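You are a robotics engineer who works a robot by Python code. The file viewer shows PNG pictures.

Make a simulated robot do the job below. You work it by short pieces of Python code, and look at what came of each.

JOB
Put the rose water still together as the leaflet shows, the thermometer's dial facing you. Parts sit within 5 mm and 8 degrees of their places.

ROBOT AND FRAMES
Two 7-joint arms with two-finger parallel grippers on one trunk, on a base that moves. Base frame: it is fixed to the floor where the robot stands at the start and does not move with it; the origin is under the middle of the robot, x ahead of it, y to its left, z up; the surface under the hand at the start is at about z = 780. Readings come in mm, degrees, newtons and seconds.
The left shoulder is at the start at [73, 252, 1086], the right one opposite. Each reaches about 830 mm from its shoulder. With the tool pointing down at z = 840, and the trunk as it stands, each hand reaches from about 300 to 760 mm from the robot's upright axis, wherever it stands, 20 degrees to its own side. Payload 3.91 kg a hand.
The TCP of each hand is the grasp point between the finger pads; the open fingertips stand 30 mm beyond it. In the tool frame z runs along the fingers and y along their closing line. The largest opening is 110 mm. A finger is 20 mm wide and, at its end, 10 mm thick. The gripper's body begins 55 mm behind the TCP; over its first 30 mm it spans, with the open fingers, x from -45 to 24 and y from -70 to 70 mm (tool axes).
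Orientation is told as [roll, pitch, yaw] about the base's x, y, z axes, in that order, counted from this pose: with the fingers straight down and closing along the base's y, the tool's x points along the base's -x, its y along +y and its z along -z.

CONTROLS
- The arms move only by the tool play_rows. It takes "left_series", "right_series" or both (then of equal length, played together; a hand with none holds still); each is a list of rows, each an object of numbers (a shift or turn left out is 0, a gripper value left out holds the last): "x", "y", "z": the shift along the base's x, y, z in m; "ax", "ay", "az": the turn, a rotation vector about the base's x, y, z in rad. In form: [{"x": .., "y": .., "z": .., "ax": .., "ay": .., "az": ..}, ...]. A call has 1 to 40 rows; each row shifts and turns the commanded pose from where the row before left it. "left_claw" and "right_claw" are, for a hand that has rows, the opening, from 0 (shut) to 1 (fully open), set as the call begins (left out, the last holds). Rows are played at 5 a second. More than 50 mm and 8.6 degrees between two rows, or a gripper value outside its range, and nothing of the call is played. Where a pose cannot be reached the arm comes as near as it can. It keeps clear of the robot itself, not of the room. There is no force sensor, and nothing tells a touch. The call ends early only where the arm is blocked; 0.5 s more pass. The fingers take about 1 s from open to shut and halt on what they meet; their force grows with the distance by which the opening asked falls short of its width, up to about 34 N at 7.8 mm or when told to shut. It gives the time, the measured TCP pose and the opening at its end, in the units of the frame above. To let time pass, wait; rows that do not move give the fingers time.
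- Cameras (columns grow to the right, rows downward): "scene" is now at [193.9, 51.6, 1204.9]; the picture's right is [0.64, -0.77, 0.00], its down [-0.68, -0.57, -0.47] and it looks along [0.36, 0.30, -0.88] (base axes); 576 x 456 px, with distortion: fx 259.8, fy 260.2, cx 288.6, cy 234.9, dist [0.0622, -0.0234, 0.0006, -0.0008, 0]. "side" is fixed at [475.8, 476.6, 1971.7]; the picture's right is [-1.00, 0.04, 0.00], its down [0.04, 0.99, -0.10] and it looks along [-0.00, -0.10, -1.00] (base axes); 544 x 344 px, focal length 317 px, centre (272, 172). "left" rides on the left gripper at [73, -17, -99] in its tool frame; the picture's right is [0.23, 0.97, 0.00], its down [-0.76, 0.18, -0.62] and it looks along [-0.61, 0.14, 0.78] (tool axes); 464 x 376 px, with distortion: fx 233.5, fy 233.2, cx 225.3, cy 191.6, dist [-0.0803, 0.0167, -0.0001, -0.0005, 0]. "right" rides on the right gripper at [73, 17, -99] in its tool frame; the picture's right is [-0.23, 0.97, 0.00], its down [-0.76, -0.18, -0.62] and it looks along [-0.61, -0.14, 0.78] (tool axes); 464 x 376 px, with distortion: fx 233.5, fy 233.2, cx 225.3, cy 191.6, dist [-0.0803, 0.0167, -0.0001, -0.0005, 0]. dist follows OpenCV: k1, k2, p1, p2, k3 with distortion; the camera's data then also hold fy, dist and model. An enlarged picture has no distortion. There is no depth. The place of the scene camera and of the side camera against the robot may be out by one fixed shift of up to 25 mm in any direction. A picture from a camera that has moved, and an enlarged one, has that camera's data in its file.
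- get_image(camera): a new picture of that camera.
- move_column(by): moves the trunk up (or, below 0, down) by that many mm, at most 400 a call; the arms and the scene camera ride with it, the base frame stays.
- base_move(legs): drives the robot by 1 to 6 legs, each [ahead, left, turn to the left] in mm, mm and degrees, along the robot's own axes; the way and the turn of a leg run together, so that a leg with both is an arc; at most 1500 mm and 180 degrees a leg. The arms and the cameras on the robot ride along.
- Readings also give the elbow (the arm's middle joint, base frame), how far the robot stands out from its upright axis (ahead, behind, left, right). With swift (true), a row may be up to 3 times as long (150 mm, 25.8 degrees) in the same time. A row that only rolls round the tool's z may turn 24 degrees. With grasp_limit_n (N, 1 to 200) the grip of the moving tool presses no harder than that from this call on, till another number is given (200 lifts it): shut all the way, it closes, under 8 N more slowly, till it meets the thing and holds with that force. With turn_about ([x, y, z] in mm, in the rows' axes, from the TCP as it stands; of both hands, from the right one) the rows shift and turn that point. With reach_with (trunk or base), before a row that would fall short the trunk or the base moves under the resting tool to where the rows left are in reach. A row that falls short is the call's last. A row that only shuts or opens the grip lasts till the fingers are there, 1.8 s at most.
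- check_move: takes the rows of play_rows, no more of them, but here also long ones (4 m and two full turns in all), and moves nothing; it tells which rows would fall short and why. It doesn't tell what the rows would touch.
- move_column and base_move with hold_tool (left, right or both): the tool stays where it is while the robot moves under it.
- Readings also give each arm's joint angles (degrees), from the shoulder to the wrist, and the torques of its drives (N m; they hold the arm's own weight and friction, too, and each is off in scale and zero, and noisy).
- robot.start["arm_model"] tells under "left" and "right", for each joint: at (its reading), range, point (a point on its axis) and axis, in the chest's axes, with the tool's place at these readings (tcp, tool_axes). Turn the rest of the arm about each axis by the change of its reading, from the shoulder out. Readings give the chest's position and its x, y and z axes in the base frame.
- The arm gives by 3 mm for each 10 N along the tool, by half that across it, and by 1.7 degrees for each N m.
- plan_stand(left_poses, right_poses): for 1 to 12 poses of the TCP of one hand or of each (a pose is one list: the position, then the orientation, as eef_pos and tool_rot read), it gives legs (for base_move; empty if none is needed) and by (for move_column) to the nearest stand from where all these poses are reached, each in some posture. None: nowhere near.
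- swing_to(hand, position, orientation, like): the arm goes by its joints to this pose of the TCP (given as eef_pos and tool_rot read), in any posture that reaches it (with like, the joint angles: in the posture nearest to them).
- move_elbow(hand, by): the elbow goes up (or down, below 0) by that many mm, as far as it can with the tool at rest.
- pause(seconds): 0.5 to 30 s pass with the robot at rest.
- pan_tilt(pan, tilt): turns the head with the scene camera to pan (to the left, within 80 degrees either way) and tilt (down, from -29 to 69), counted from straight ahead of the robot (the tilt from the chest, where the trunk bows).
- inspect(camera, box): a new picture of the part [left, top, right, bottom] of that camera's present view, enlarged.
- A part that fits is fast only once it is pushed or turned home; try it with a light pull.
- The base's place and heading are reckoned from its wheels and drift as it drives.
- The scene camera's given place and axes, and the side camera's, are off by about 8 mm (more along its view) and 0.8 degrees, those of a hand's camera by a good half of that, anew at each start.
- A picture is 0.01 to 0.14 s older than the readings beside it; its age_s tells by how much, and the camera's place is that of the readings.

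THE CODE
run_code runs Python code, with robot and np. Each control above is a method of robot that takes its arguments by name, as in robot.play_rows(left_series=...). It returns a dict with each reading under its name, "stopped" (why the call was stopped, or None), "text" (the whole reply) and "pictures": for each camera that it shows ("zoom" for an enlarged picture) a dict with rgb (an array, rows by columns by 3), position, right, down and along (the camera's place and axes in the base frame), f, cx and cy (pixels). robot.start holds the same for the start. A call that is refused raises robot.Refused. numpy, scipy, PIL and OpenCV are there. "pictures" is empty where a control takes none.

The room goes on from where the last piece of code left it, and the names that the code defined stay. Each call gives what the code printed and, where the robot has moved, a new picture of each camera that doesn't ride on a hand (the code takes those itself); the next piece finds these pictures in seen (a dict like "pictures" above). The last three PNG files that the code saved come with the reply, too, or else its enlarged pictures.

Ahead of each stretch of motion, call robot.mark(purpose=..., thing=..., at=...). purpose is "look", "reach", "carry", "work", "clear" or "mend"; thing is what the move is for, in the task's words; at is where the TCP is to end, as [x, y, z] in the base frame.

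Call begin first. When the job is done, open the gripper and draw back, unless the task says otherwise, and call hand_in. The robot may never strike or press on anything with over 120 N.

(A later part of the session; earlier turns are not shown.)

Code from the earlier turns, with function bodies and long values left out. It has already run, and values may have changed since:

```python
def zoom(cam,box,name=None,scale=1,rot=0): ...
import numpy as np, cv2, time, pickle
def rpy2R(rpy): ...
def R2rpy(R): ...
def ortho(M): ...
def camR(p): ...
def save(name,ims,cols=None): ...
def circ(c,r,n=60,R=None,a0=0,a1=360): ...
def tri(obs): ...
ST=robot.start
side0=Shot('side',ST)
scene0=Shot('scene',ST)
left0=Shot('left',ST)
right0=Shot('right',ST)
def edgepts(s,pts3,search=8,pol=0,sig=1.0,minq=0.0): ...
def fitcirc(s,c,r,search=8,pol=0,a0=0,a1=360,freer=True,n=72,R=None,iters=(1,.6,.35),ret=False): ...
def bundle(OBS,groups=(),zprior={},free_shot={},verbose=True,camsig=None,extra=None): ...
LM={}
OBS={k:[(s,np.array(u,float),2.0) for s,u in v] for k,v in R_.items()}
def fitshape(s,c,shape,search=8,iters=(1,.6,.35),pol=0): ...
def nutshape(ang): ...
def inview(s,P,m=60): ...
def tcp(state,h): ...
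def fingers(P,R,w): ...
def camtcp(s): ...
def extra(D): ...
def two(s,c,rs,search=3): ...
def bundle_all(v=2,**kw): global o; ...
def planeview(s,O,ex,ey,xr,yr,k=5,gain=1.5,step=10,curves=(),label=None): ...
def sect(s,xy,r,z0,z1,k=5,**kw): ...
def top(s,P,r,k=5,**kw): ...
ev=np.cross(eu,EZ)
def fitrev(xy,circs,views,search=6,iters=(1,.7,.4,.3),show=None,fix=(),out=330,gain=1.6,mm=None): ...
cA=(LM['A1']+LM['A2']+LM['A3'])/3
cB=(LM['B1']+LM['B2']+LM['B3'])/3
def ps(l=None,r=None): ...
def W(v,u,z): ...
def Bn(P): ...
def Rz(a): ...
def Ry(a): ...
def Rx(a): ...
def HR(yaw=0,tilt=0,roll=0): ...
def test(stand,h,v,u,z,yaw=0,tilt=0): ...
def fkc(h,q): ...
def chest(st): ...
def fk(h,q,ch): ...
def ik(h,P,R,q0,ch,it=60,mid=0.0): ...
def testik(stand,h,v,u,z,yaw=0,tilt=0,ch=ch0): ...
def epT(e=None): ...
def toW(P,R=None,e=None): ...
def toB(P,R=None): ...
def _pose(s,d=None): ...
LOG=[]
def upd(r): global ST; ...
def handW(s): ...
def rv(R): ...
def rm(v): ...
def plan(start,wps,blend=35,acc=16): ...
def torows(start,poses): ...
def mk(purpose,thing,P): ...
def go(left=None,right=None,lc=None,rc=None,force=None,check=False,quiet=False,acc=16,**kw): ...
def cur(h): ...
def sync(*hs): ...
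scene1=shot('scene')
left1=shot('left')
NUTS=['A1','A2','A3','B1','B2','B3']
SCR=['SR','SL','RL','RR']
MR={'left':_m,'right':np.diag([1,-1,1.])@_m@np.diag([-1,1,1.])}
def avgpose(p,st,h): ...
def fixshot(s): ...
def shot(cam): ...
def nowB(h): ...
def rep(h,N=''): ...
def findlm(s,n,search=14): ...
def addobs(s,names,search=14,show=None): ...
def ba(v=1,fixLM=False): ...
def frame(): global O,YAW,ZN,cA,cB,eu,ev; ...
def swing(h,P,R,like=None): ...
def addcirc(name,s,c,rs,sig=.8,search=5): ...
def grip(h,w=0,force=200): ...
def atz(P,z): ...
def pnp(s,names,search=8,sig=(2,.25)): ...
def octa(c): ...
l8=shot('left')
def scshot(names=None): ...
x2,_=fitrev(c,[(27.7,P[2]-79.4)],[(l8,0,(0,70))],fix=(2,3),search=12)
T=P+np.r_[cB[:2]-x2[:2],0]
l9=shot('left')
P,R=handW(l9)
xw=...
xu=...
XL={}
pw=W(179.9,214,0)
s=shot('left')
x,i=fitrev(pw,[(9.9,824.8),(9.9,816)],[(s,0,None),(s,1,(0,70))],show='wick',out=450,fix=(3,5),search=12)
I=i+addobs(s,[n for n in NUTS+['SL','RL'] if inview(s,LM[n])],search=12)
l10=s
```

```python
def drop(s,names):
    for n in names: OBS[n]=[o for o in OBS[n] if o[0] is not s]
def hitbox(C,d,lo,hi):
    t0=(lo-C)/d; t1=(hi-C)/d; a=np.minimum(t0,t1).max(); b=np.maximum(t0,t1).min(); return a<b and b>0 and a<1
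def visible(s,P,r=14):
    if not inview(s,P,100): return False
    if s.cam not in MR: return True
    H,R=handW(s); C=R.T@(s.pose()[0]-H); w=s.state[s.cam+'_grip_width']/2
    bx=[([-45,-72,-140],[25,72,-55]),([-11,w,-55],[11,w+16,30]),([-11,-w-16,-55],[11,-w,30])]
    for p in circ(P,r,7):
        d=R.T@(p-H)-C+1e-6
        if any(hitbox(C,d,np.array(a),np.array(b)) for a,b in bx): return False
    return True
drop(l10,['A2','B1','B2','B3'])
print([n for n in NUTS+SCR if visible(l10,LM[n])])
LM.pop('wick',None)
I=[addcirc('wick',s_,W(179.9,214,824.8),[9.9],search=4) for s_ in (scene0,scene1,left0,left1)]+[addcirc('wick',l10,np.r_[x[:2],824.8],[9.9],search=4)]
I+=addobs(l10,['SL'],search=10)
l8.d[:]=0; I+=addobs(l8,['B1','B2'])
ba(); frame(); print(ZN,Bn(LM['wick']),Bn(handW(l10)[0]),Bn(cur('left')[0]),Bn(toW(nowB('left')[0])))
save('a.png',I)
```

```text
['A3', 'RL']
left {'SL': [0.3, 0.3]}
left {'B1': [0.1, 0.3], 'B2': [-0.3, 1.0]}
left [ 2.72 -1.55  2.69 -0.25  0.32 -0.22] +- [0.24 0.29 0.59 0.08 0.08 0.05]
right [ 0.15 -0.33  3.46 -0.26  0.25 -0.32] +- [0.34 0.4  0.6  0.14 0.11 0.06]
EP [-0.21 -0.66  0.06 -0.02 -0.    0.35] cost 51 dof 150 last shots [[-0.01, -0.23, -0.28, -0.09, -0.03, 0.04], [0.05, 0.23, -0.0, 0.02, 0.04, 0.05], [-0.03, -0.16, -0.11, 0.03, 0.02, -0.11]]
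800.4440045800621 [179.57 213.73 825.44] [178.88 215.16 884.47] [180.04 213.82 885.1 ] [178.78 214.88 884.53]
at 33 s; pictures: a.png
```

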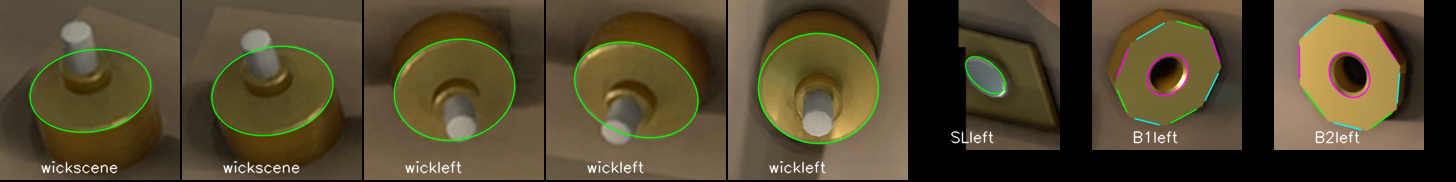

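```python
pw=atz(LM['wick'],0); e=handW(l10)[0]-cur('left')[0]; e[2]=0
go(left=[(atz(pw-.6*e,848.3),None,14)],lc=34)
s=shot('left'); pnp(s,['A3','RL'],sig=(1,.1)); P,R=handW(s); print(Bn(P))
x,i=fitrev(pw,[(9.9,825.4),(9.9,816.5)],[(s,0,None),(s,1,(0,70))],show='wick',out=450,fix=(3,5),search=12,mm=60); print(Bn(x[:2]))
save('a.png',i)
```

```text
left 3 at [180.2 214.3 848.3] err [-0.4  1.3 -0. ] rot [ 0.  -0.1 -0. ] w 34.2 q [113, 39, -87, 94, 84, -88, -36] t 33.5
pnp left ['A3', 'RL'] [-0.08  0.5  -0.11  0.03 -0.01 -0.08] maxres 0.3
[180.15 214.78 848.14]
wick xy [446.42 443.54] r,z [[10.0, 825.4], [9.9, 816.5]] res 0.26
[180.32 213.56]
at 34 s; pictures: scene, side, a.png
```

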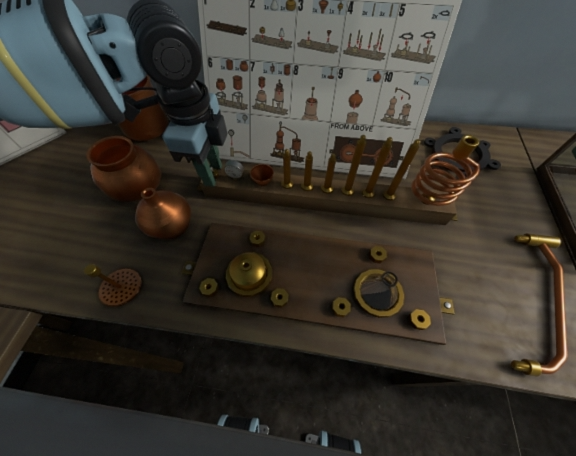

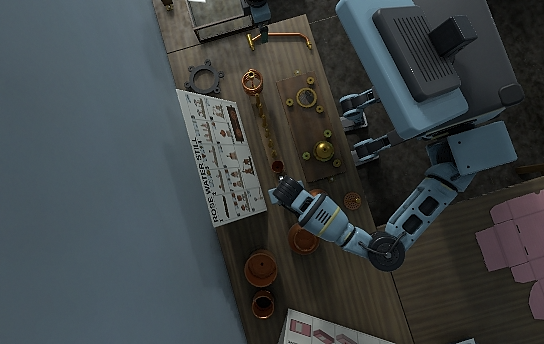

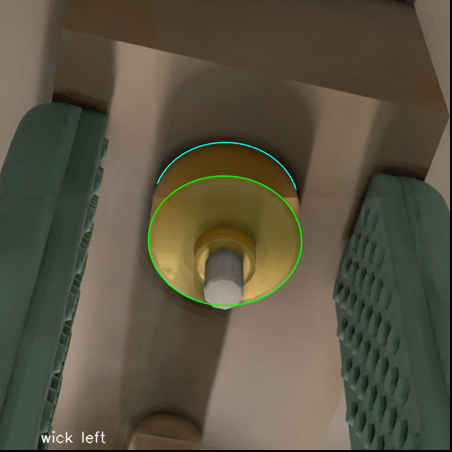

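```python
inh=R.T@(np.r_[x[:2],816.5]-P); print('in hand',inh)
grip('left',0,25)
T=cur('left')[0]
mk('carry','wick holder',atz(cA,860))
Rw=HR(-90); tgt=atz(cA,0)-atz(Rw@inh,0)
go(left=[(atz(T,872),None,14,0),(atz(T,905),None,35,25),(atz(tgt,905),None,45,18),(atz(tgt,884),None,20)])
s=shot('left'); vis=[n for n in NUTS+SCR if visible(s,LM[n])]; I=pnp(s,vis,sig=(1,.12)); P,R=handW(s); print('hand',Bn(P))
c=P+R@inh
x,i=fitrev(c,[(9.9,c[2]+8.9),(9.9,c[2])],[(s,0,None),(s,1,(0,70))],show='wick',out=600,fix=(3,5),search=12,mm=80); print(Bn(x[:2]))
xb,i2=fitrev(cA,[(28,814.3)],[(s,0,(0,90))],show='burner',out=600,fix=(2,3),search=12); print(Bn(xb[:2]))
save('a.png',i+i2)
sc=scshot(['A2','B1','B2','B3'])
save('b.png',sect(sc,c,35,800,890,7))
```

```text
in hand [-1.22  0.1  31.64]
left  at [180.1 214.2 848.3] err [-0.5  1.2  0. ] rot [ 0.  -0.1 -0. ] w 18.8 q [113, 39, -87, 94, 84, -88, -36] t 35.0
left 10 at [ -0.3 107.8 883.3] err [-0.6  1.4 -0.7] rot [-0.  -0.1 -0.1] w 18.8 q [115, 33, -86, 129, 87, -94, 5] t 37.5
pnp left ['A1', 'A3'] [-0.62  0.31  1.03  0.    0.01  0.02] maxres 0.1
hand [ -0.85 108.28 884.32]
wick xy [296.89 296.16] r,z [[9.9, 861.6], [9.9, 852.7]] res 0.40
[ -0.59 107.02]
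burner xy [298.08 294.48] r,z [[28.0, 814.3]] res 0.24
[  0.15 105.11]
pnp scene ['A2', 'B1', 'B2', 'B3'] [ 1.37  1.46 -0.6   0.07  0.05  0.07] maxres 0.3
at 37 s; pictures: scene, side, a.png, b.png
```

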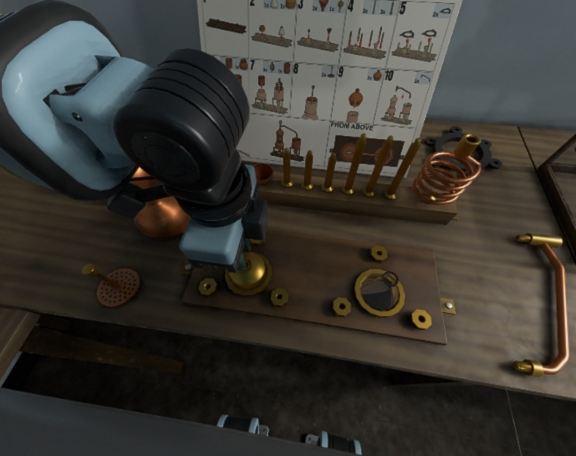

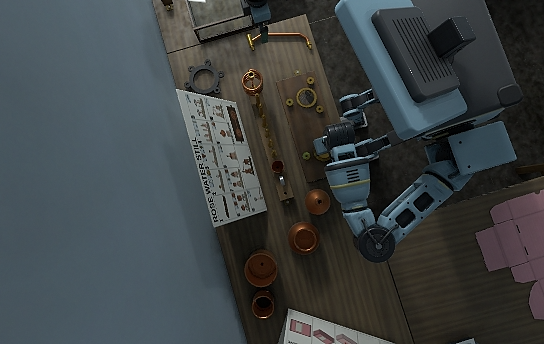

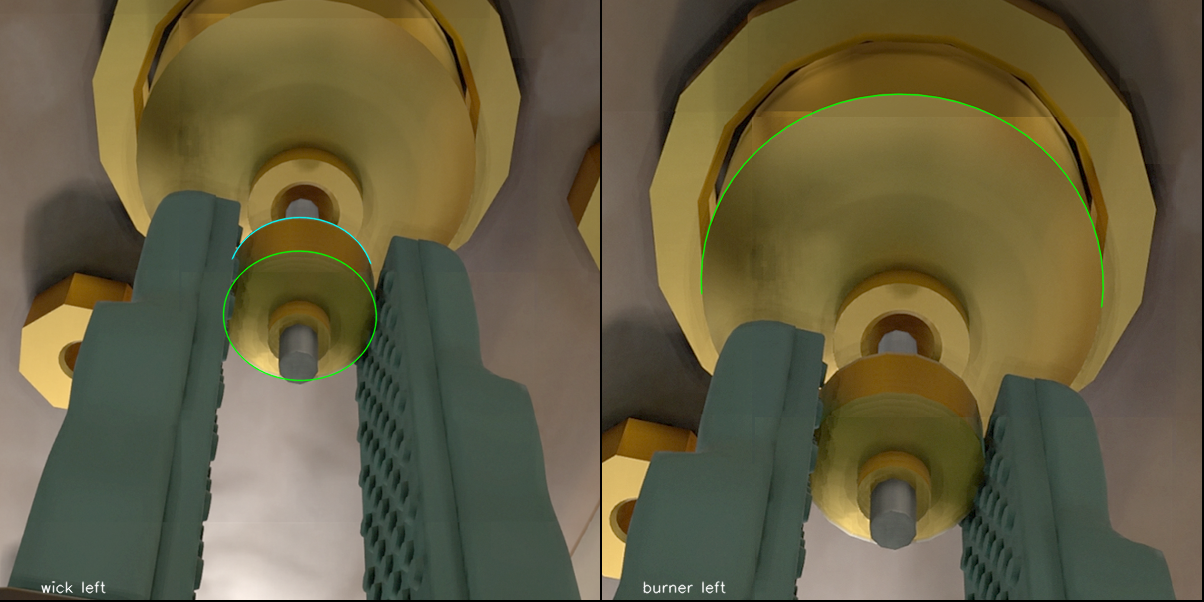

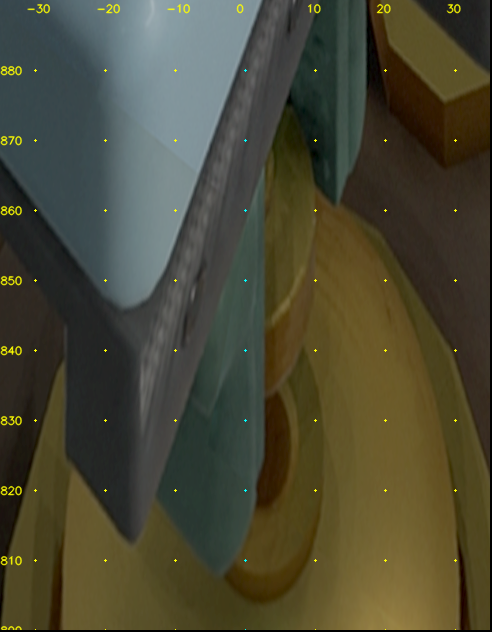

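```python
T=cur('left')[0]+np.r_[xb[:2]-x[:2],0]
go(left=[(atz(T,883),None,3,1),(atz(T,857),None,6)])
print(ST['left_joint torques'],LOG[-2]['left_joint torques'])
s=shot('left'); vis=[n for n in NUTS+SCR if visible(s,LM[n])]; I=pnp(s,vis,sig=(1,.12)); P,R=handW(s); print('hand',Bn(P))
c=P+R@inh
x,i=fitrev(c,[(9.9,c[2]+8.9),(9.9,c[2])],[(s,0,None),(s,1,(0,70))],show='wick',out=600,fix=(3,5),search=12,mm=70); print(Bn(x[:2]))
save('a.png',i)
```

```text
left 6 at [ -0.2 105.4 860.3] err [-1.1  0.8  3.3] rot [-0.  -0.2 -0. ] w 18.8 q [113, 33, -89, 128, 83, -92, 5] t 38.9
[11.98, 0.66, 5.15, -0.13, -0.23, 0.2, -0.07] [14.06, 1.02, 6.67, 0.32, -0.12, 0.12, -0.01]
pnp left ['A1', 'A3'] [ 0.11  0.02 -1.07  0.02  0.05  0.42] maxres 0.5
hand [  0.38 105.54 859.21]
wick xy [298.8  293.77] r,z [[10.0, 836.5], [10.0, 827.6]] res 0.44
[  0.68 104.24]
at 39 s; pictures: scene, side, a.png
```

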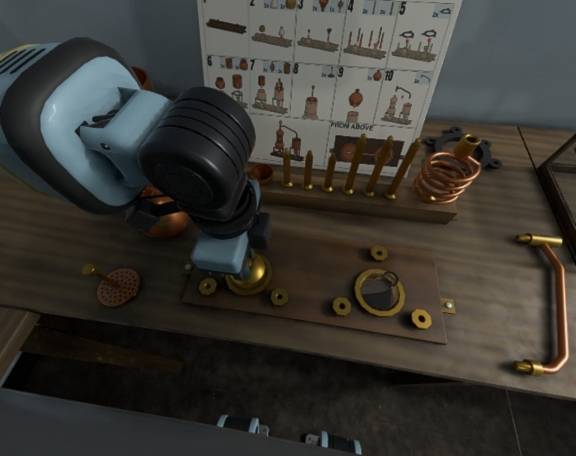

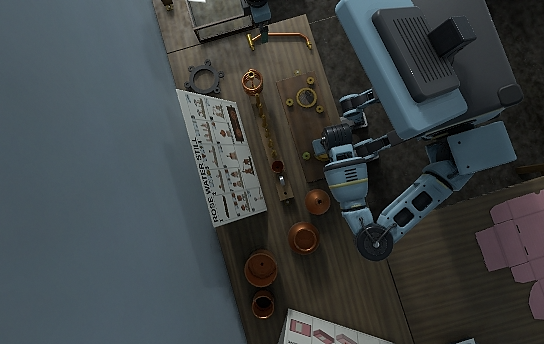

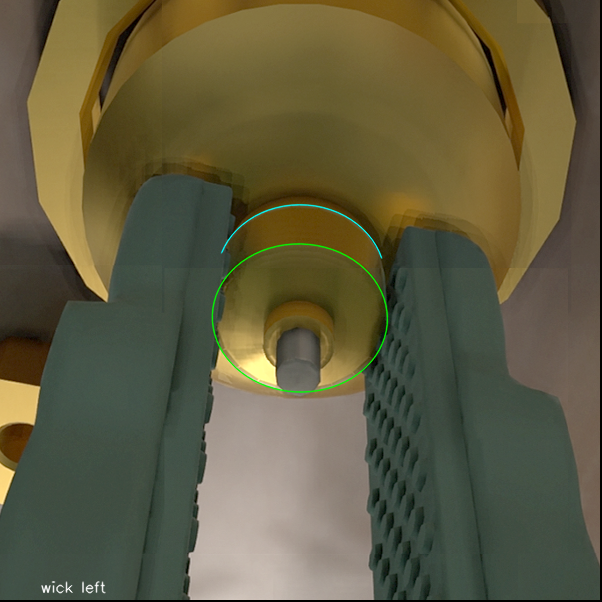

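```python
mk('clear','wick holder',atz(T,900))
grip('left',36)
pu=W(180.1,116.1,0); EL=np.array([-.8,1.0,0])
mk('reach','funnel',atz(pu,858))
go(left=[(atz(T,905),None,30,25),(atz(pu-EL,905),None,45,15),(atz(pu-EL,890),None,20)],lc=60)
s=shot('left'); vis=[n for n in NUTS+SCR if visible(s,LM[n])]; print(vis); I=pnp(s,vis,sig=(.7,.1)); P,R=handW(s); print('hand',Bn(P))
x,i=fitrev(pu,[(20.4,840.3),(22,840.3)],[(s,0,None),(s,1,(180,100))],show='funnel',out=500,fix=(3,5),search=8); print(Bn(x[:2]))
sc=scshot(['A1','A2','B1','B2','B3'])
save('a.png',i+[sc.look(atz(cA,825),70,out=500,gain=1.6,grid=False,curves=[circ(atz(cA,837.2),10)])])
```

```text
left  at [ -0.7 105.7 856. ] err [-1.6  0.9 -1. ] rot [-0.  -0.1 -0. ] w 35.8 q [113, 33, -89, 128, 82, -91, 5] t 39.5
left 8 at [179.9 115.6 889.4] err [-0.9  0.4 -0.6] rot [ 0.  -0.1 -0.1] w 59.7 q [116, 26, -85, 89, 86, -93, -27] t 41.5
['A3']
pnp left ['A3'] [-0.63  0.26  0.09  0.01  0.04 -0.03] maxres 0.1
hand [179.25 115.99 889.44]
funnel xy [469.64 348.62] r,z [[20.3, 840.3], [21.9, 840.3]] res 0.10
[179.73 115.84]
pnp scene ['A1', 'A2', 'B1', 'B2', 'B3'] [ 1.23  1.19 -0.5   0.1   0.05  0.08] maxres 0.4
at 42 s; pictures: scene, side, a.png
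```

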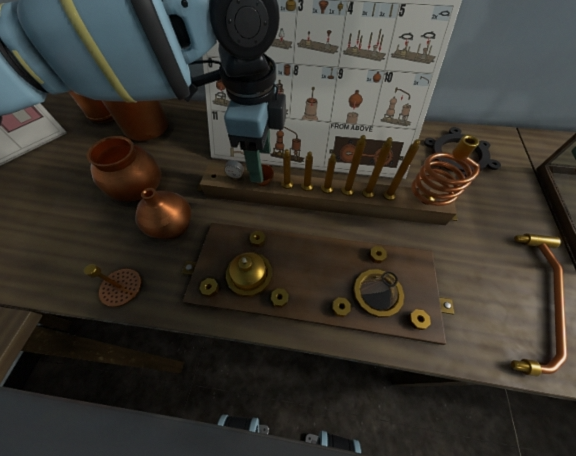

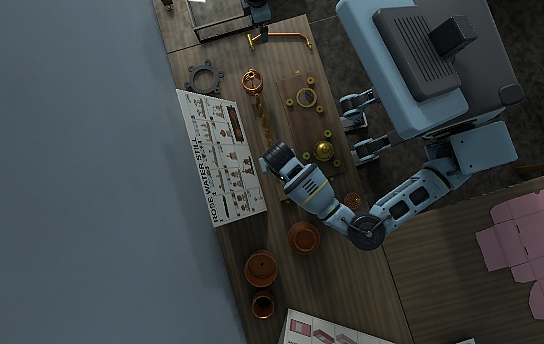

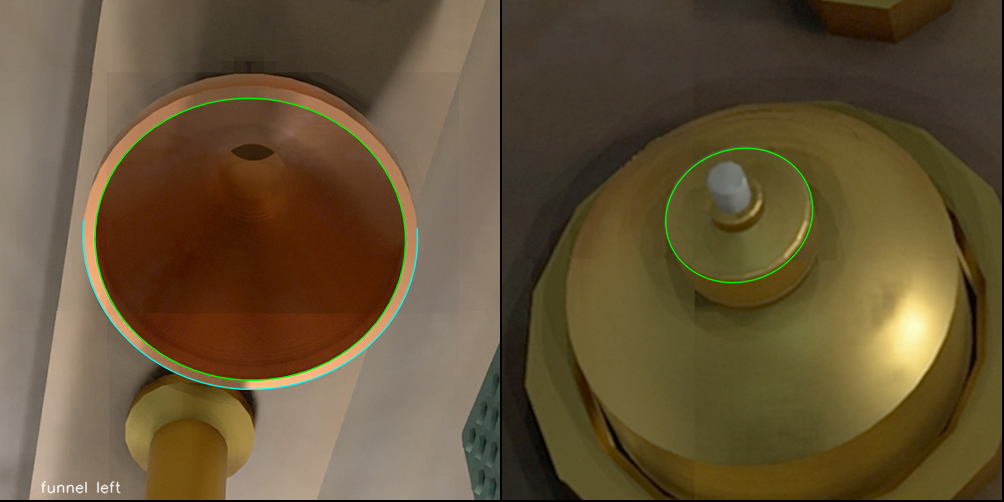

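```python
T=cur('left')[0]+np.r_[x[:2]-P[:2],0]
go(left=[(atz(T,858),None,14)],quiet=True)
grip('left',0,20)
s=shot('left'); P,R=handW(s)
x,i=fitrev(P,[(20.3,840.3)],[(s,0,None)],show='funnel',out=500,fix=(3,),search=12); inh=R.T@(np.r_[x[:2],840.3]-P); print(inh)
mk('carry','funnel',atz(cB,891))
tgt=atz(cB,0)-atz(Rw@inh,0)-EL
go(left=[(atz(T,880),None,14,0),(atz(T,910),None,30,20),(W(95,110,930),None,45,40),(atz(tgt,932),None,45,12),(atz(tgt,919),None,20)])
s=shot('left'); vis=[n for n in NUTS+SCR if visible(s,LM[n])]; I=pnp(s,vis,sig=(1,.12)); P,R=handW(s); print('hand',Bn(P))
c=P+R@inh
x,i=fitrev(c,[(20.3,c[2])],[(s,0,None)],show='funnel',out=600,fix=(3,),search=12,mm=90); print(Bn(x[:2]))
xb,i2=fitrev(cB,[(10.9,849.5)],[(s,0,(0,90))],show='flask',out=600,fix=(2,3),search=12,mm=60); print(Bn(xb[:2]))
save('a.png',i+i2)
sc=scshot(['A1','A2','B1','B2'])
save('b.png',sect(sc,c,35,820,920,6))
```

```text
left  at [180.3 115.9 858. ] err [-1.1  0.8 -0. ] rot [ 0.  -0.2 -0.1] w 43.0 q [114, 26, -87, 89, 84, -90, -27] t 43.7
funnel xy [470.44 348.22] r,z [[20.4, 840.3]] res 0.43
[-0.58  0.1  17.67]
left 12 at [   0.6 -106.   918.3] err [ 0.2 -0.3 -0.7] rot [ 0.  -0.2 -0. ] w 43.0 q [119, -5, -85, 96, 89, -95, 11] t 46.6
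pnp left ['B1', 'B3', 'SR'] [-0.04  0.86 -0.01  0.04 -0.02  0.1 ] maxres 3.1
hand [   0.91 -105.07  918.31]
funnel xy [350.28  90.29] r,z [[20.3, 900.6]] res 0.41
[   1.07 -105.66]
flask xy [349.48  91.4 ] r,z [[10.9, 849.5]] res 0.13
[   0.57 -104.39]
pnp scene ['A1', 'A2', 'B1', 'B2'] [ 0.72  1.18 -0.63  0.1  -0.03  0.09] maxres 0.3
at 47 s; pictures: scene, side, a.png, b.png
```

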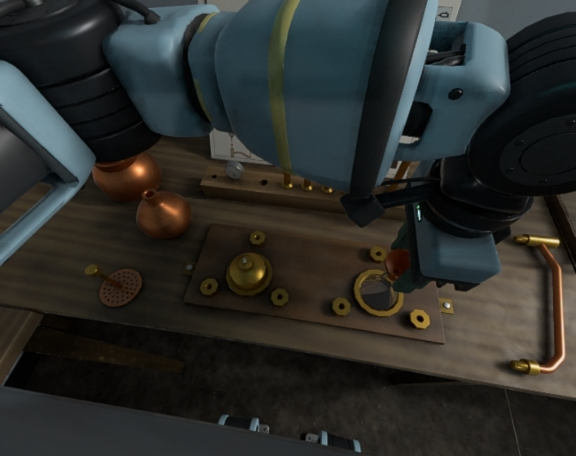

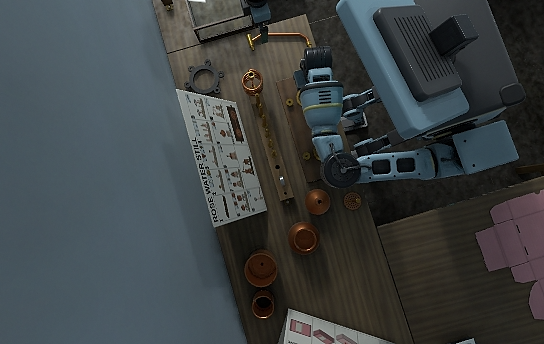

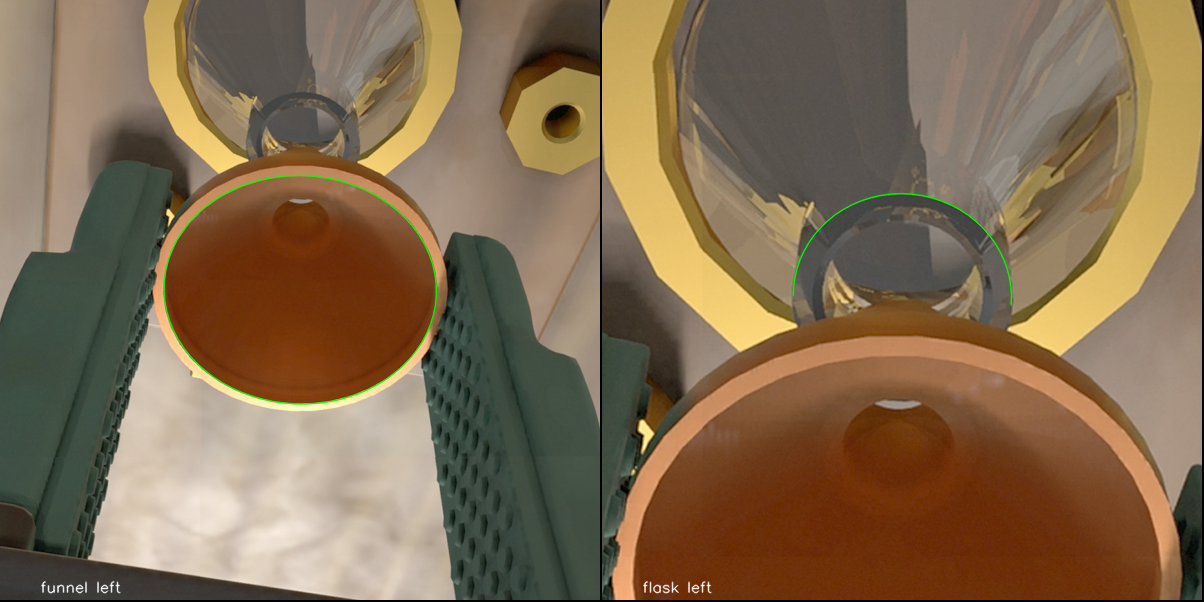

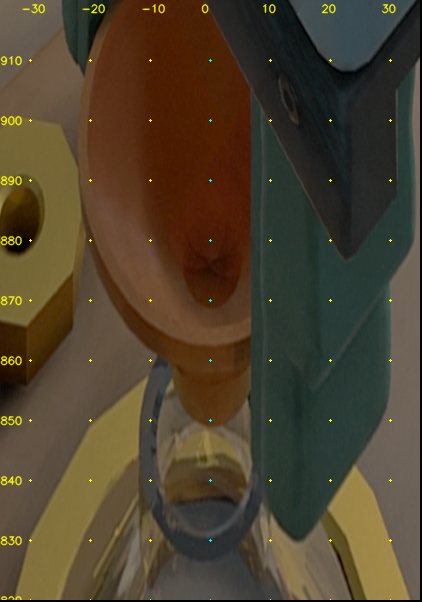

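```python
T=cur('left')[0]+.8*np.r_[xb[:2]-x[:2],0]
go(left=[(atz(T,915),None,5,2),(atz(T,889.3),None,6)])
print(ST['left_joint torques'],LOG[-2]['left_joint torques'])
s=shot('left'); vis=[n for n in NUTS if visible(s,LM[n])]; I=pnp(s,vis,sig=(1,.12)); P,R=handW(s); print('hand',Bn(P))
c=P+R@inh
x,i=fitrev(c,[(20.3,c[2])],[(s,0,None)],show='funnel',out=500,fix=(3,),search=12,mm=90); print(Bn(x[:2]))
save('a.png',i)
```

```text
left 6 at [  -0.7 -104.1  892.1] err [-0.9  0.3  2.8] rot [-0.1 -0.3 -0.1] w 43.0 q [118, -4, -88, 97, 88, -92, 12] t 48.1
[13.26, 0.04, 5.82, -0.08, 0.0, 0.06, -0.04] [15.48, 0.76, 8.35, 0.08, 0.03, 0.03, -0.04]
pnp left ['B1', 'B3'] [-0.41  0.92  0.31  0.04  0.02  0.04] maxres 0.1
hand [  -0.85 -103.05  892.39]
funnel xy [348.11  91.74] r,z [[20.4, 874.7]] res 0.36
[  -0.68 -103.72]
at 48 s; pictures: scene, side, a.png
```

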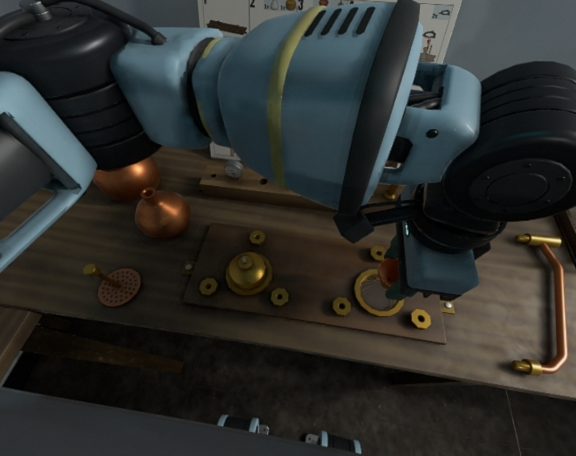

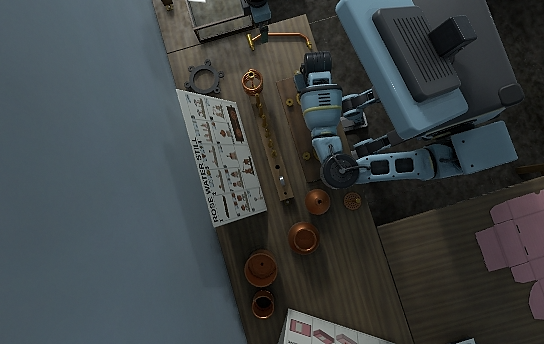

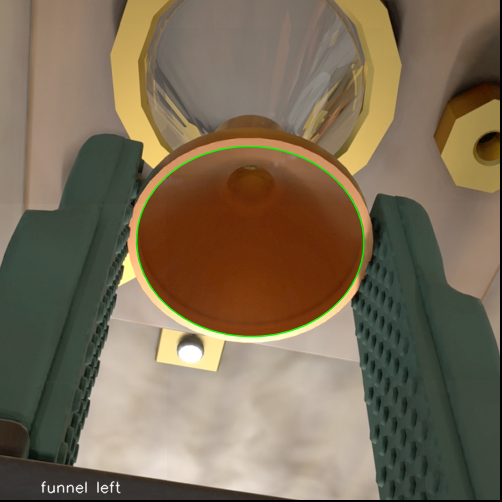

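```python
mk('clear','funnel',atz(T,935))
grip('left',60)
EL=np.array([-.9,.7,0])
pl=W(180,69,0)
mk('reach','short leg',atz(pl,896))
go(left=[(atz(T,945),None,30,25),(W(100,40,950),None,45,40),(atz(pl-EL,945),None,40,14),(atz(pl-EL,896),None,20)],lc=60)
s=shot('left'); P,R=handW(s); print('hand',Bn(P))
x,i=fitrev(pl,[(11,819.3),(11,816.3),(6.5,890.3)],[(s,0,(0,120)),(s,1,(0,50)),(s,2,(180,100))],show='leg',out=700,fix=(3,5),search=12,mm=90); print(Bn(x[:2]))
save('a.png',i)
```

```text
left  at [  -1.3 -102.8  889.5] err [-1.8  1.5  0.2] rot [-0.1 -0.3 -0.1] w 60.2 q [118, -4, -89, 98, 87, -92, 12] t 48.7
left 12 at [179.6  68.7 896.1] err [-1.2  0.3  0.1] rot [-0.1 -0.3 -0.1] w 60.2 q [118, 19, -86, 85, 87, -93, -24] t 51.6
hand [179.61  68.7  896.12]
leg xy [480.51 302.13] r,z [[11.0, 819.3], [9.9, 816.3], [6.5, 888.1]] res 0.29
[178.95  68.11]
at 52 s; pictures: scene, side, a.png
```

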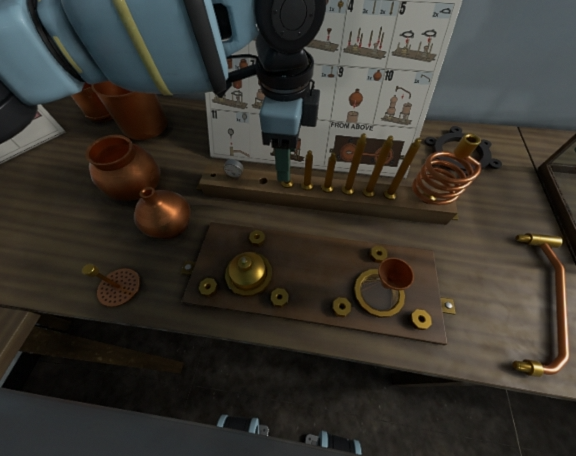

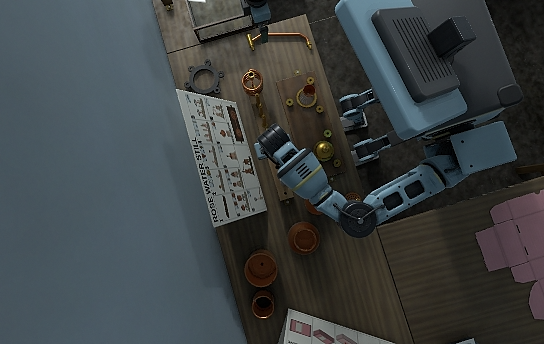

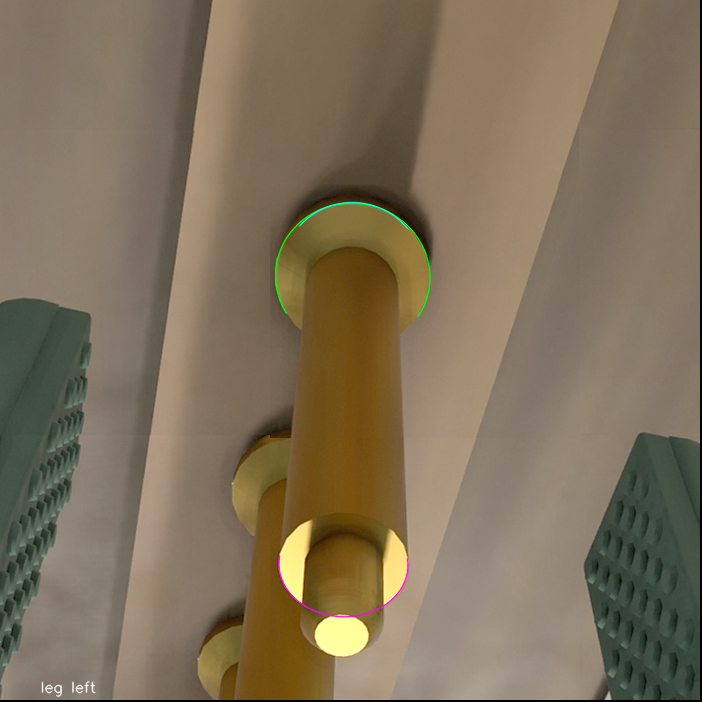

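```python
def leg_inhand(s,zf=819.2):
    P,R=handW(s)
    x,i=fitrev(P,[(11,zf)],[(s,0,(0,115))],show='flange',out=400,fix=(2,3),search=14,mm=70)
    return R.T@(np.r_[x[:2],zf]-P),i
def leg_over(h,nut,inh):
    s=shot(h); vis=[n for n in NUTS if visible(s,LM[n]) and n not in PLACED and n!=nut]
    if vis: pnp(s,vis,sig=(.8,.1))
    P,R=handW(s); c=P+R@inh
    x,i=fitrev(c,[(11,c[2])],[(s,0,(0,115))],show='flange',out=500,fix=(2,3),search=10,mm=70)
    # the nut: only its edges on the camera's side are free
    C=s.pose()[0]; dv=(C-LM[nut])[:2]; dv/=np.linalg.norm(dv)
    sh=[p for p in nutshape(36.3)[:8] if p.mean(0)[:2]@dv>-3]; a=np.degrees(np.arctan2(dv[1],dv[0])); sh.append(circ([0,0,0],5.3,20,a0=a-70,a1=a+70))
    n,q=fitshape(s,LM[nut],sh,search=12)
    print('hand',Bn(P),'flange',Bn(np.r_[x[:2],c[2]]),'nut',Bn(n),'res %.2f'%q)
    im=s.look((n+c)/2,60,out=500,gain=1.5,grid=False,curves=[circ(np.r_[x[:2],c[2]],11)]+[n+p for p in sh])
    return np.r_[n[:2]-x[:2],0],c[2]-3-n[2],im,s
PLACED=[]
grip('left',0,200)
s=shot('left'); inh,i=leg_inhand(s); print(inh)
T=cur('left')[0]; nut='A1'
mk('carry','short leg',atz(LM[nut],880))
tgt=atz(LM[nut],0)-atz(Rw@inh,0)-EL
go(left=[(atz(T,918),None,14,0),(atz(T,940),None,30,18),(atz(tgt,940),None,45,20),(atz(tgt,905),None,22)])
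d,gap,im,s=leg_over('left',nut,inh); print(d,gap)
sc=scshot(['B1','B2','SR'])
P,R=handW(s)
save('a.png',[im,sect(sc,P+R@inh,25,780,860,6)])
```

```text
left  at [179.4  68.6 895.7] err [-1.4  0.2 -0.3] rot [-0.1 -0.2 -0.1] w 11.9 q [118, 19, -86, 85, 87, -93, -24] t 52.6
flange xy [481.03 302.28] r,z [[11.0, 819.2]] res 0.26
[-0.33 -0.16 76.47]
left 11 at [-32.6 164.3 904.4] err [-1.1  2.4 -0.6] rot [-0.3 -0.1 -0. ] w 11.9 q [116, 44, -83, 139, 90, -95, 4] t 55.2
pnp left ['A3'] [ 0.13 -0.11  0.15 -0.01 -0.01 -0.  ] maxres 0.0
flange xy [252.13 343.08] r,z [[11.0, 828.1]] res 0.32
hand [-32.46 164.19 904.53] flange [-32.58 163.43 828.05] nut [-32.87 162.28 800.45] res 0.23
[ 0.   -1.18  0.  ] 24.60949434014435
pnp scene ['B1', 'B2', 'SR'] [ 0.52  1.59 -0.68  0.05 -0.04  0.08] maxres 0.4
at 55 s; pictures: scene, side, a.png
```

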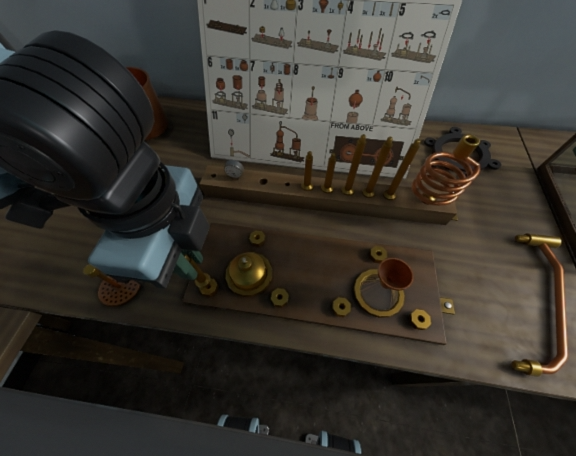

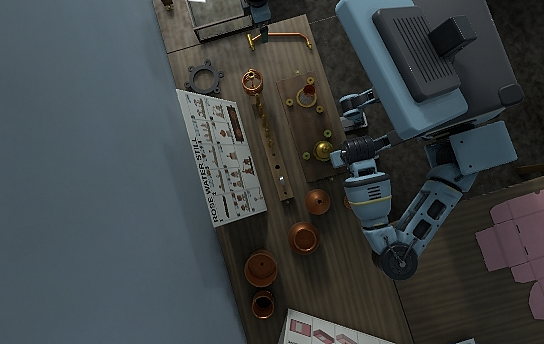

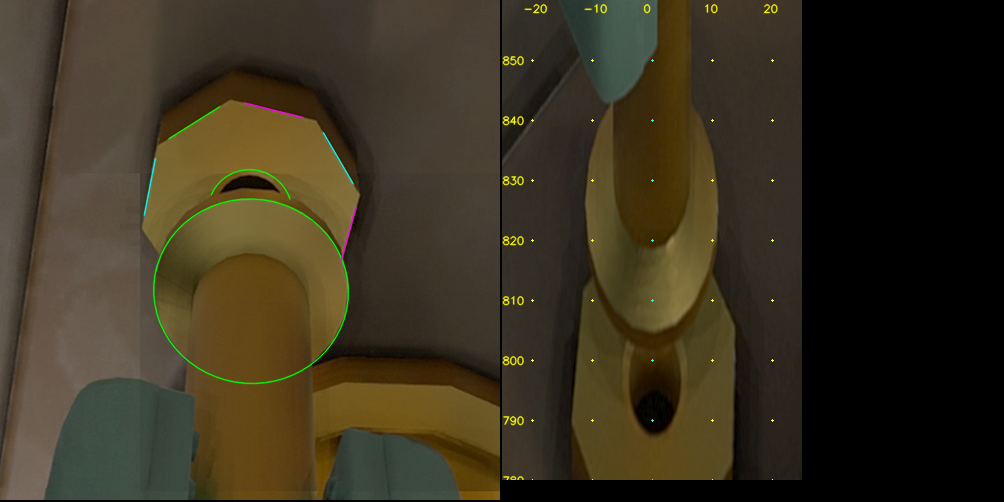

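```python
def leg_check(h,nut,inh,show=True):
    s=shot(h); P,R=handW(s); c=P+R@inh
    C=s.pose()[0]; dv=(C-LM[nut])[:2]; dv/=np.linalg.norm(dv)
    sh=[p for p in nutshape(36.3)[:8] if p.mean(0)[:2]@dv>-3]
    x,i=fitrev(c,[(11,c[2])],[(s,0,(0,115))],show='flange',out=400,fix=(2,3),search=8,mm=50)
    print('hand',Bn(P),'gap %.1f'%(c[2]-3-LM[nut][2]),'off',(x[:2]-LM[nut][:2]).round(1),'tq',ST[h+'_joint torques'][:4]); return i[0]
T=cur('left')[0]+d; z0=T[2]-gap
go(left=[(atz(T,z0+20),None,4,2),(atz(T,z0-4.5),None,6)])
im=leg_check('left',nut,inh)
mk('work','short leg',atz(T,z0+3))
go(left=[(atz(T,z0+3),None,5)])
im2=leg_check('left',nut,inh)
save('a.png',[im,im2])
```

```text
left 6 at [-33.8 162.  880.8] err [-1.7  1.   4.9] rot [-0.1  0.  -0.1] w 11.8 q [113, 44, -85, 139, 86, -94, 4] t 56.7
flange xy [251.41 340.91] r,z [[11.0, 804.3]] res 0.19
hand [-33.81 161.97 880.76] gap 0.8 off [-0.6 -1. ] tq [10.23, 0.47, 4.32, -0.08]
left 2 at [-33.8 162.  880.7] err [-1.7  1.  -2.7] rot [-0.1  0.  -0.1] w 11.8 q [113, 44, -85, 139, 86, -94, 4] t 57.2
flange xy [251.39 340.83] r,z [[11.0, 804.3]] res 0.32
hand [-33.82 161.99 880.73] gap 0.8 off [-0.6 -1.1] tq [14.65, 0.0, 8.57, 0.21]
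at 57 s; pictures: scene, side, a.png
```

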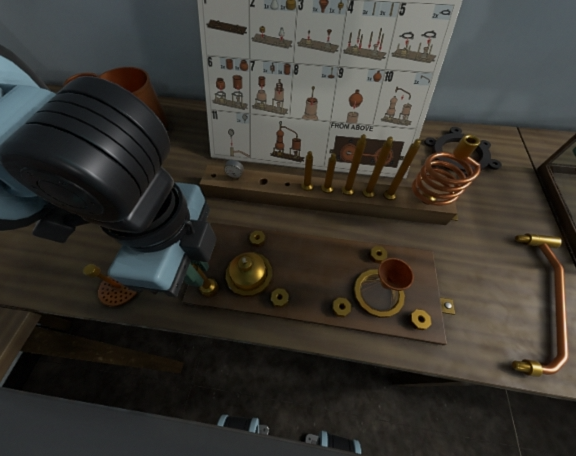

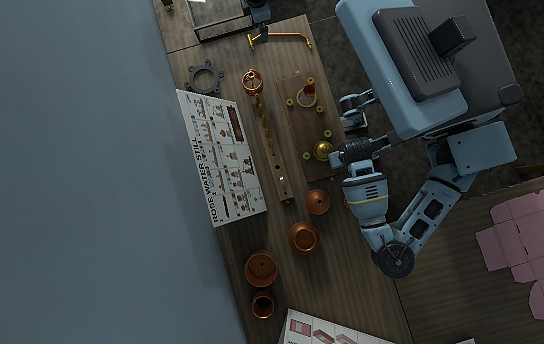

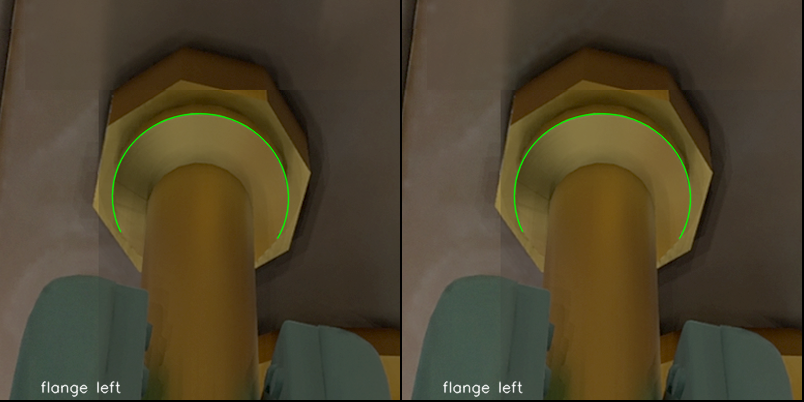

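```python
def leg_fetch(h,u,nut,zg,yaw,zc,ELh,prev=None,via=None,name='short leg'):
    R_=HR(yaw); pl=W(180,u,0); T=cur(h)[0]
    mk('reach',name,atz(pl,zg))
    go(**{h:[(atz(T,zc),None,30,22)]+([via] if via else [])+[(atz(pl-ELh,zc),R_,48,16),(atz(pl-ELh,zg),None,20)]},quiet=True)
    grip(h,0,200)
    s=shot(h); inh,i=leg_inhand(s); print('in hand',inh)
    T=cur(h)[0]
    mk('carry',name,atz(LM[nut],zg-15))
    tgt=atz(LM[nut],0)-atz(R_@inh,0)-ELh
    wp=[(atz(T,zg+22),None,14,0),(atz(T,zg+42),None,30,16)]
    if nut[1]=='3': wp.append((atz(T-60*ev,zg+42),None,40,30))
    go(**{h:wp+[(atz(tgt,zg+42),None,45,18),(atz(tgt,zg+9),None,22)]})
    d,gap,im,s=leg_over(h,nut,inh); print('d',d,'gap',gap)
    save('a.png',[i[0],im]); return inh,d,gap
def leg_seat(h,nut,inh,d,gap,press=7,name='short leg'):
    T=cur(h)[0]+d; z0=T[2]-gap+.8
    go(**{h:[(atz(T,z0+20),None,4,2),(atz(T,z0-press),None,6)]})
    im=leg_check(h,nut,inh)
    mk('work',name,atz(T,z0+2.5))
    go(**{h:[(atz(T,z0+2.5),None,6)]})
    im2=leg_check(h,nut,inh)
    save('a.png',[im,im2]); return z0
def letgo(h,z,w,name):
    T=cur(h)[0]; mk('clear',name,atz(T,z+50))
    go(**{h:[(atz(T,z),None,4)],h[0]+'c':w},quiet=True)
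letgo('left',880.7,38,'short leg'); PLACED.append('A1'); print(ST['left_grip_width'])
nut='A2'; EL=np.array([-1.2,.9,0])
inh,d,gap=leg_fetch('left',31,nut,896,-90,945,EL)
```

```text
38.0
left  at [181.2  31.4 895.1] err [-0.1  1.6 -0.9] rot [-0.1  0.1 -0. ] w 12.2 q [118, 13, -86, 80, 86, -93, -23] t 61.6
flange xy [491.71 265.86] r,z [[11.0, 819.2]] res 0.27
in hand [-1.1  -0.05 75.93]
left 10 at [-31.6  49.  905.5] err [0.1 1.3 0.5] rot [-0.1  0.  -0. ] w 12.1 q [117, 21, -85, 128, 90, -95, 16] t 64.1
pnp left ['A3'] [-0.17  0.76 -0.06  0.04  0.01  0.02] maxres 0.1
flange xy [280.51 232.97] r,z [[11.0, 829.4]] res 0.57
hand [-31.58  49.87 905.34] flange [-31.86  49.72 829.41] nut [-32.74  48.01 800.44] res 0.14
d [-0.44 -1.87  0.  ] gap 25.96435873608823
at 64 s; pictures: scene, side, a.png
```

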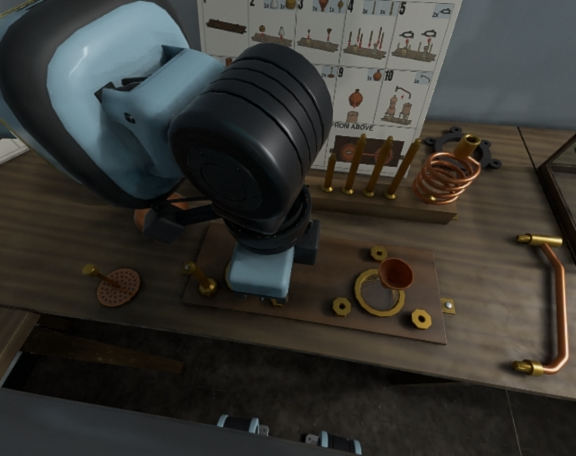

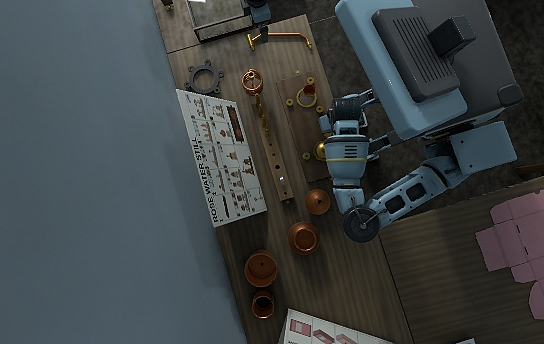

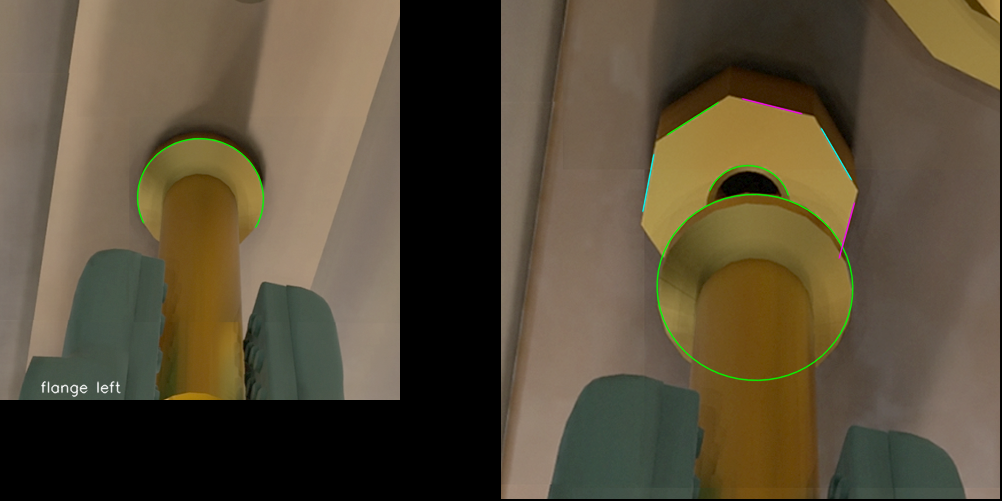

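```python
def flange_fit(s,c,search=5):
    C=s.pose()[0]; a=np.degrees(np.arctan2(C[1]-c[1],C[0]-c[0]))
    sh=[circ([0,0,0],10.95,50,a0=a-120,a1=a+120),circ([0,0,-3],10.95,20,a0=a-50,a1=a+50)]
    x,q=fitshape(s,c,sh,search=search,iters=(1,.8,.5)); return x,[x+p for p in sh]
def leg_over(h,nut,inh):
    s=shot(h); vis=[n for n in NUTS if visible(s,LM[n]) and n not in PLACED and n!=nut]
    if vis: pnp(s,vis,sig=(.8,.1))
    P,R=handW(s); c=P+R@inh
    x,cv_=flange_fit(s,c,4)
    C=s.pose()[0]; dv=(C-LM[nut])[:2]; dv/=np.linalg.norm(dv)
    sh=[p for p in nutshape(36.3)[:8] if p.mean(0)[:2]@dv>-3]; a=np.degrees(np.arctan2(dv[1],dv[0])); sh.append(circ([0,0,0],5.3,20,a0=a-70,a1=a+70))
    n,q=fitshape(s,LM[nut],sh,search=12)
    print('hand',Bn(P),'flange',Bn(x),'nut',Bn(n),'res %.2f'%q)
    im=s.look((n+c)/2,50,out=400,gain=1.5,grid=False,curves=cv_+[n+p for p in sh])
    return np.r_[n[:2]-x[:2],0],c[2]-3-n[2],im,s
d,gap,im0,s=leg_over('left',nut,inh); print(d,gap)
save('b.png',im0)
assert np.linalg.norm(d)<2.5
z0=leg_seat('left',nut,inh,d,gap,press=7.5)
```

```text
pnp left ['A3'] [-0.17  0.77 -0.06  0.04  0.01  0.02] maxres 0.1
hand [-31.58  49.88 905.34] flange [-31.65  48.76 829.41] nut [-32.74  48.02 800.44] res 0.15
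[-0.87 -0.99  0.  ] 25.964298629238442
left 6 at [-33.2  49.  879.1] err [-0.6  1.9  6.8] rot [ 0.  -0.  -0.1] w 12.1 q [115, 21, -87, 127, 86, -94, 16] t 65.6
flange xy [279.67 230.83] r,z [[11.0, 803.2]] res 0.23
hand [-33.22  49.04 879.15] gap -0.2 off [-0.2 -0.1] tq [9.03, 0.43, 2.34, -0.33]
left 2 at [-33.   49.1 879.1] err [-0.4  1.9 -3.2] rot [-0.   0.1 -0.1] w 12.1 q [115, 21, -88, 128, 86, -93, 16] t 66.3
flange xy [279.72 230.86] r,z [[11.0, 803.2]] res 0.19
hand [-33.05  49.06 879.14] gap -0.2 off [-0.1 -0.1] tq [16.51, -0.4, 8.87, 0.11]
at 66 s; pictures: scene, side, b.png, a.png
```

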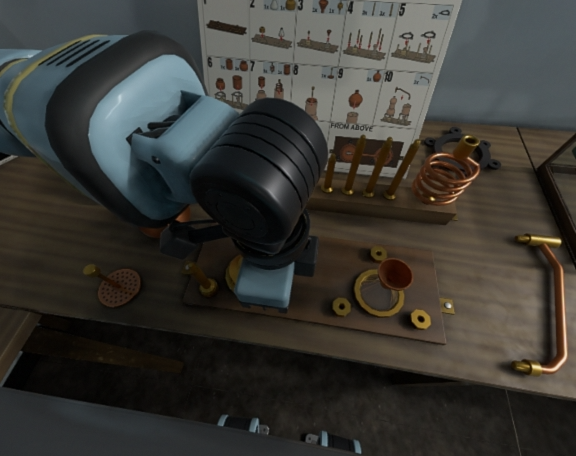

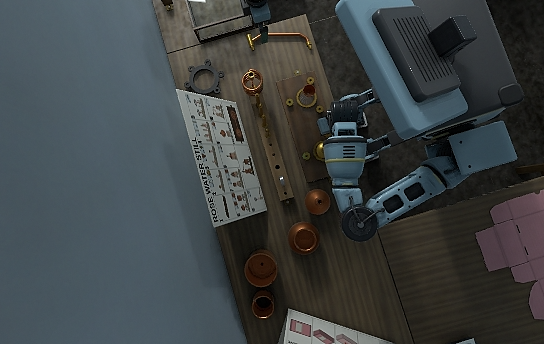

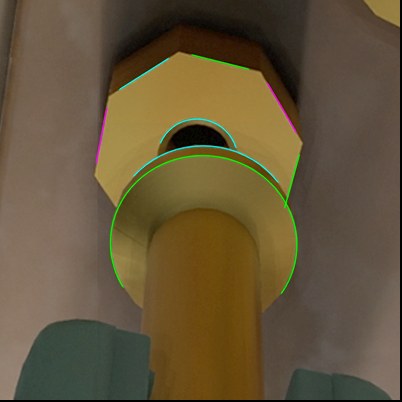

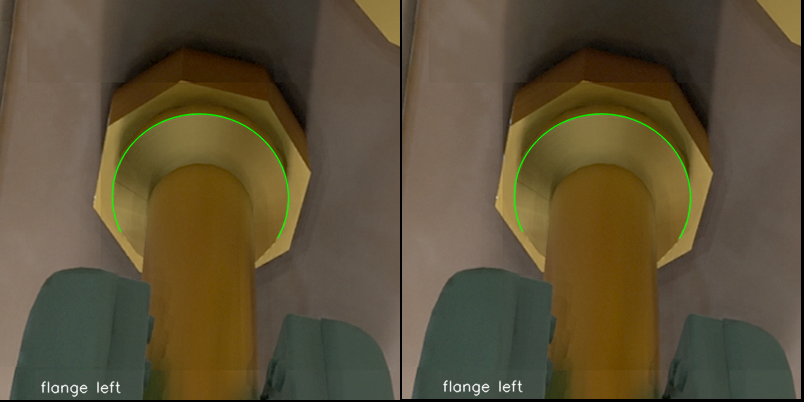

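```python
letgo('left',879.3,38,'short leg'); PLACED.append('A2')
nut='A3'; EL=np.array([-.7,1.4,0])
inh,d,gap=leg_fetch('left',-7,nut,899,-90,945,EL)
```

```text
left  at [180.3  -7.3 900.1] err [-0.3  1.2  1.1] rot [ 0.   0.1 -0.1] w 11.9 q [119, 6, -86, 74, 87, -94, -22] t 70.4
flange xy [499.96 228.98] r,z [[11.0, 819.2]] res 0.18
in hand [-0.35 -0.22 80.87]
left 10 at [ 65.5 105.5 908.3] err [-1.4  1.3  0.3] rot [-0.   0.1 -0.1] w 11.9 q [117, 31, -83, 115, 89, -96, -6] t 72.8
pnp left ['B1'] [ 0.3   0.04 -0.09  0.01 -0.02  0.02] maxres 0.1
hand [ 65.83 105.45 908.16] flange [ 65.54 105.16 827.29] nut [ 65.89 104.77 800.44] res 0.27
d [ 0.44 -0.3   0.  ] gap 23.85003981949717
at 73 s; pictures: scene, side, a.png
```

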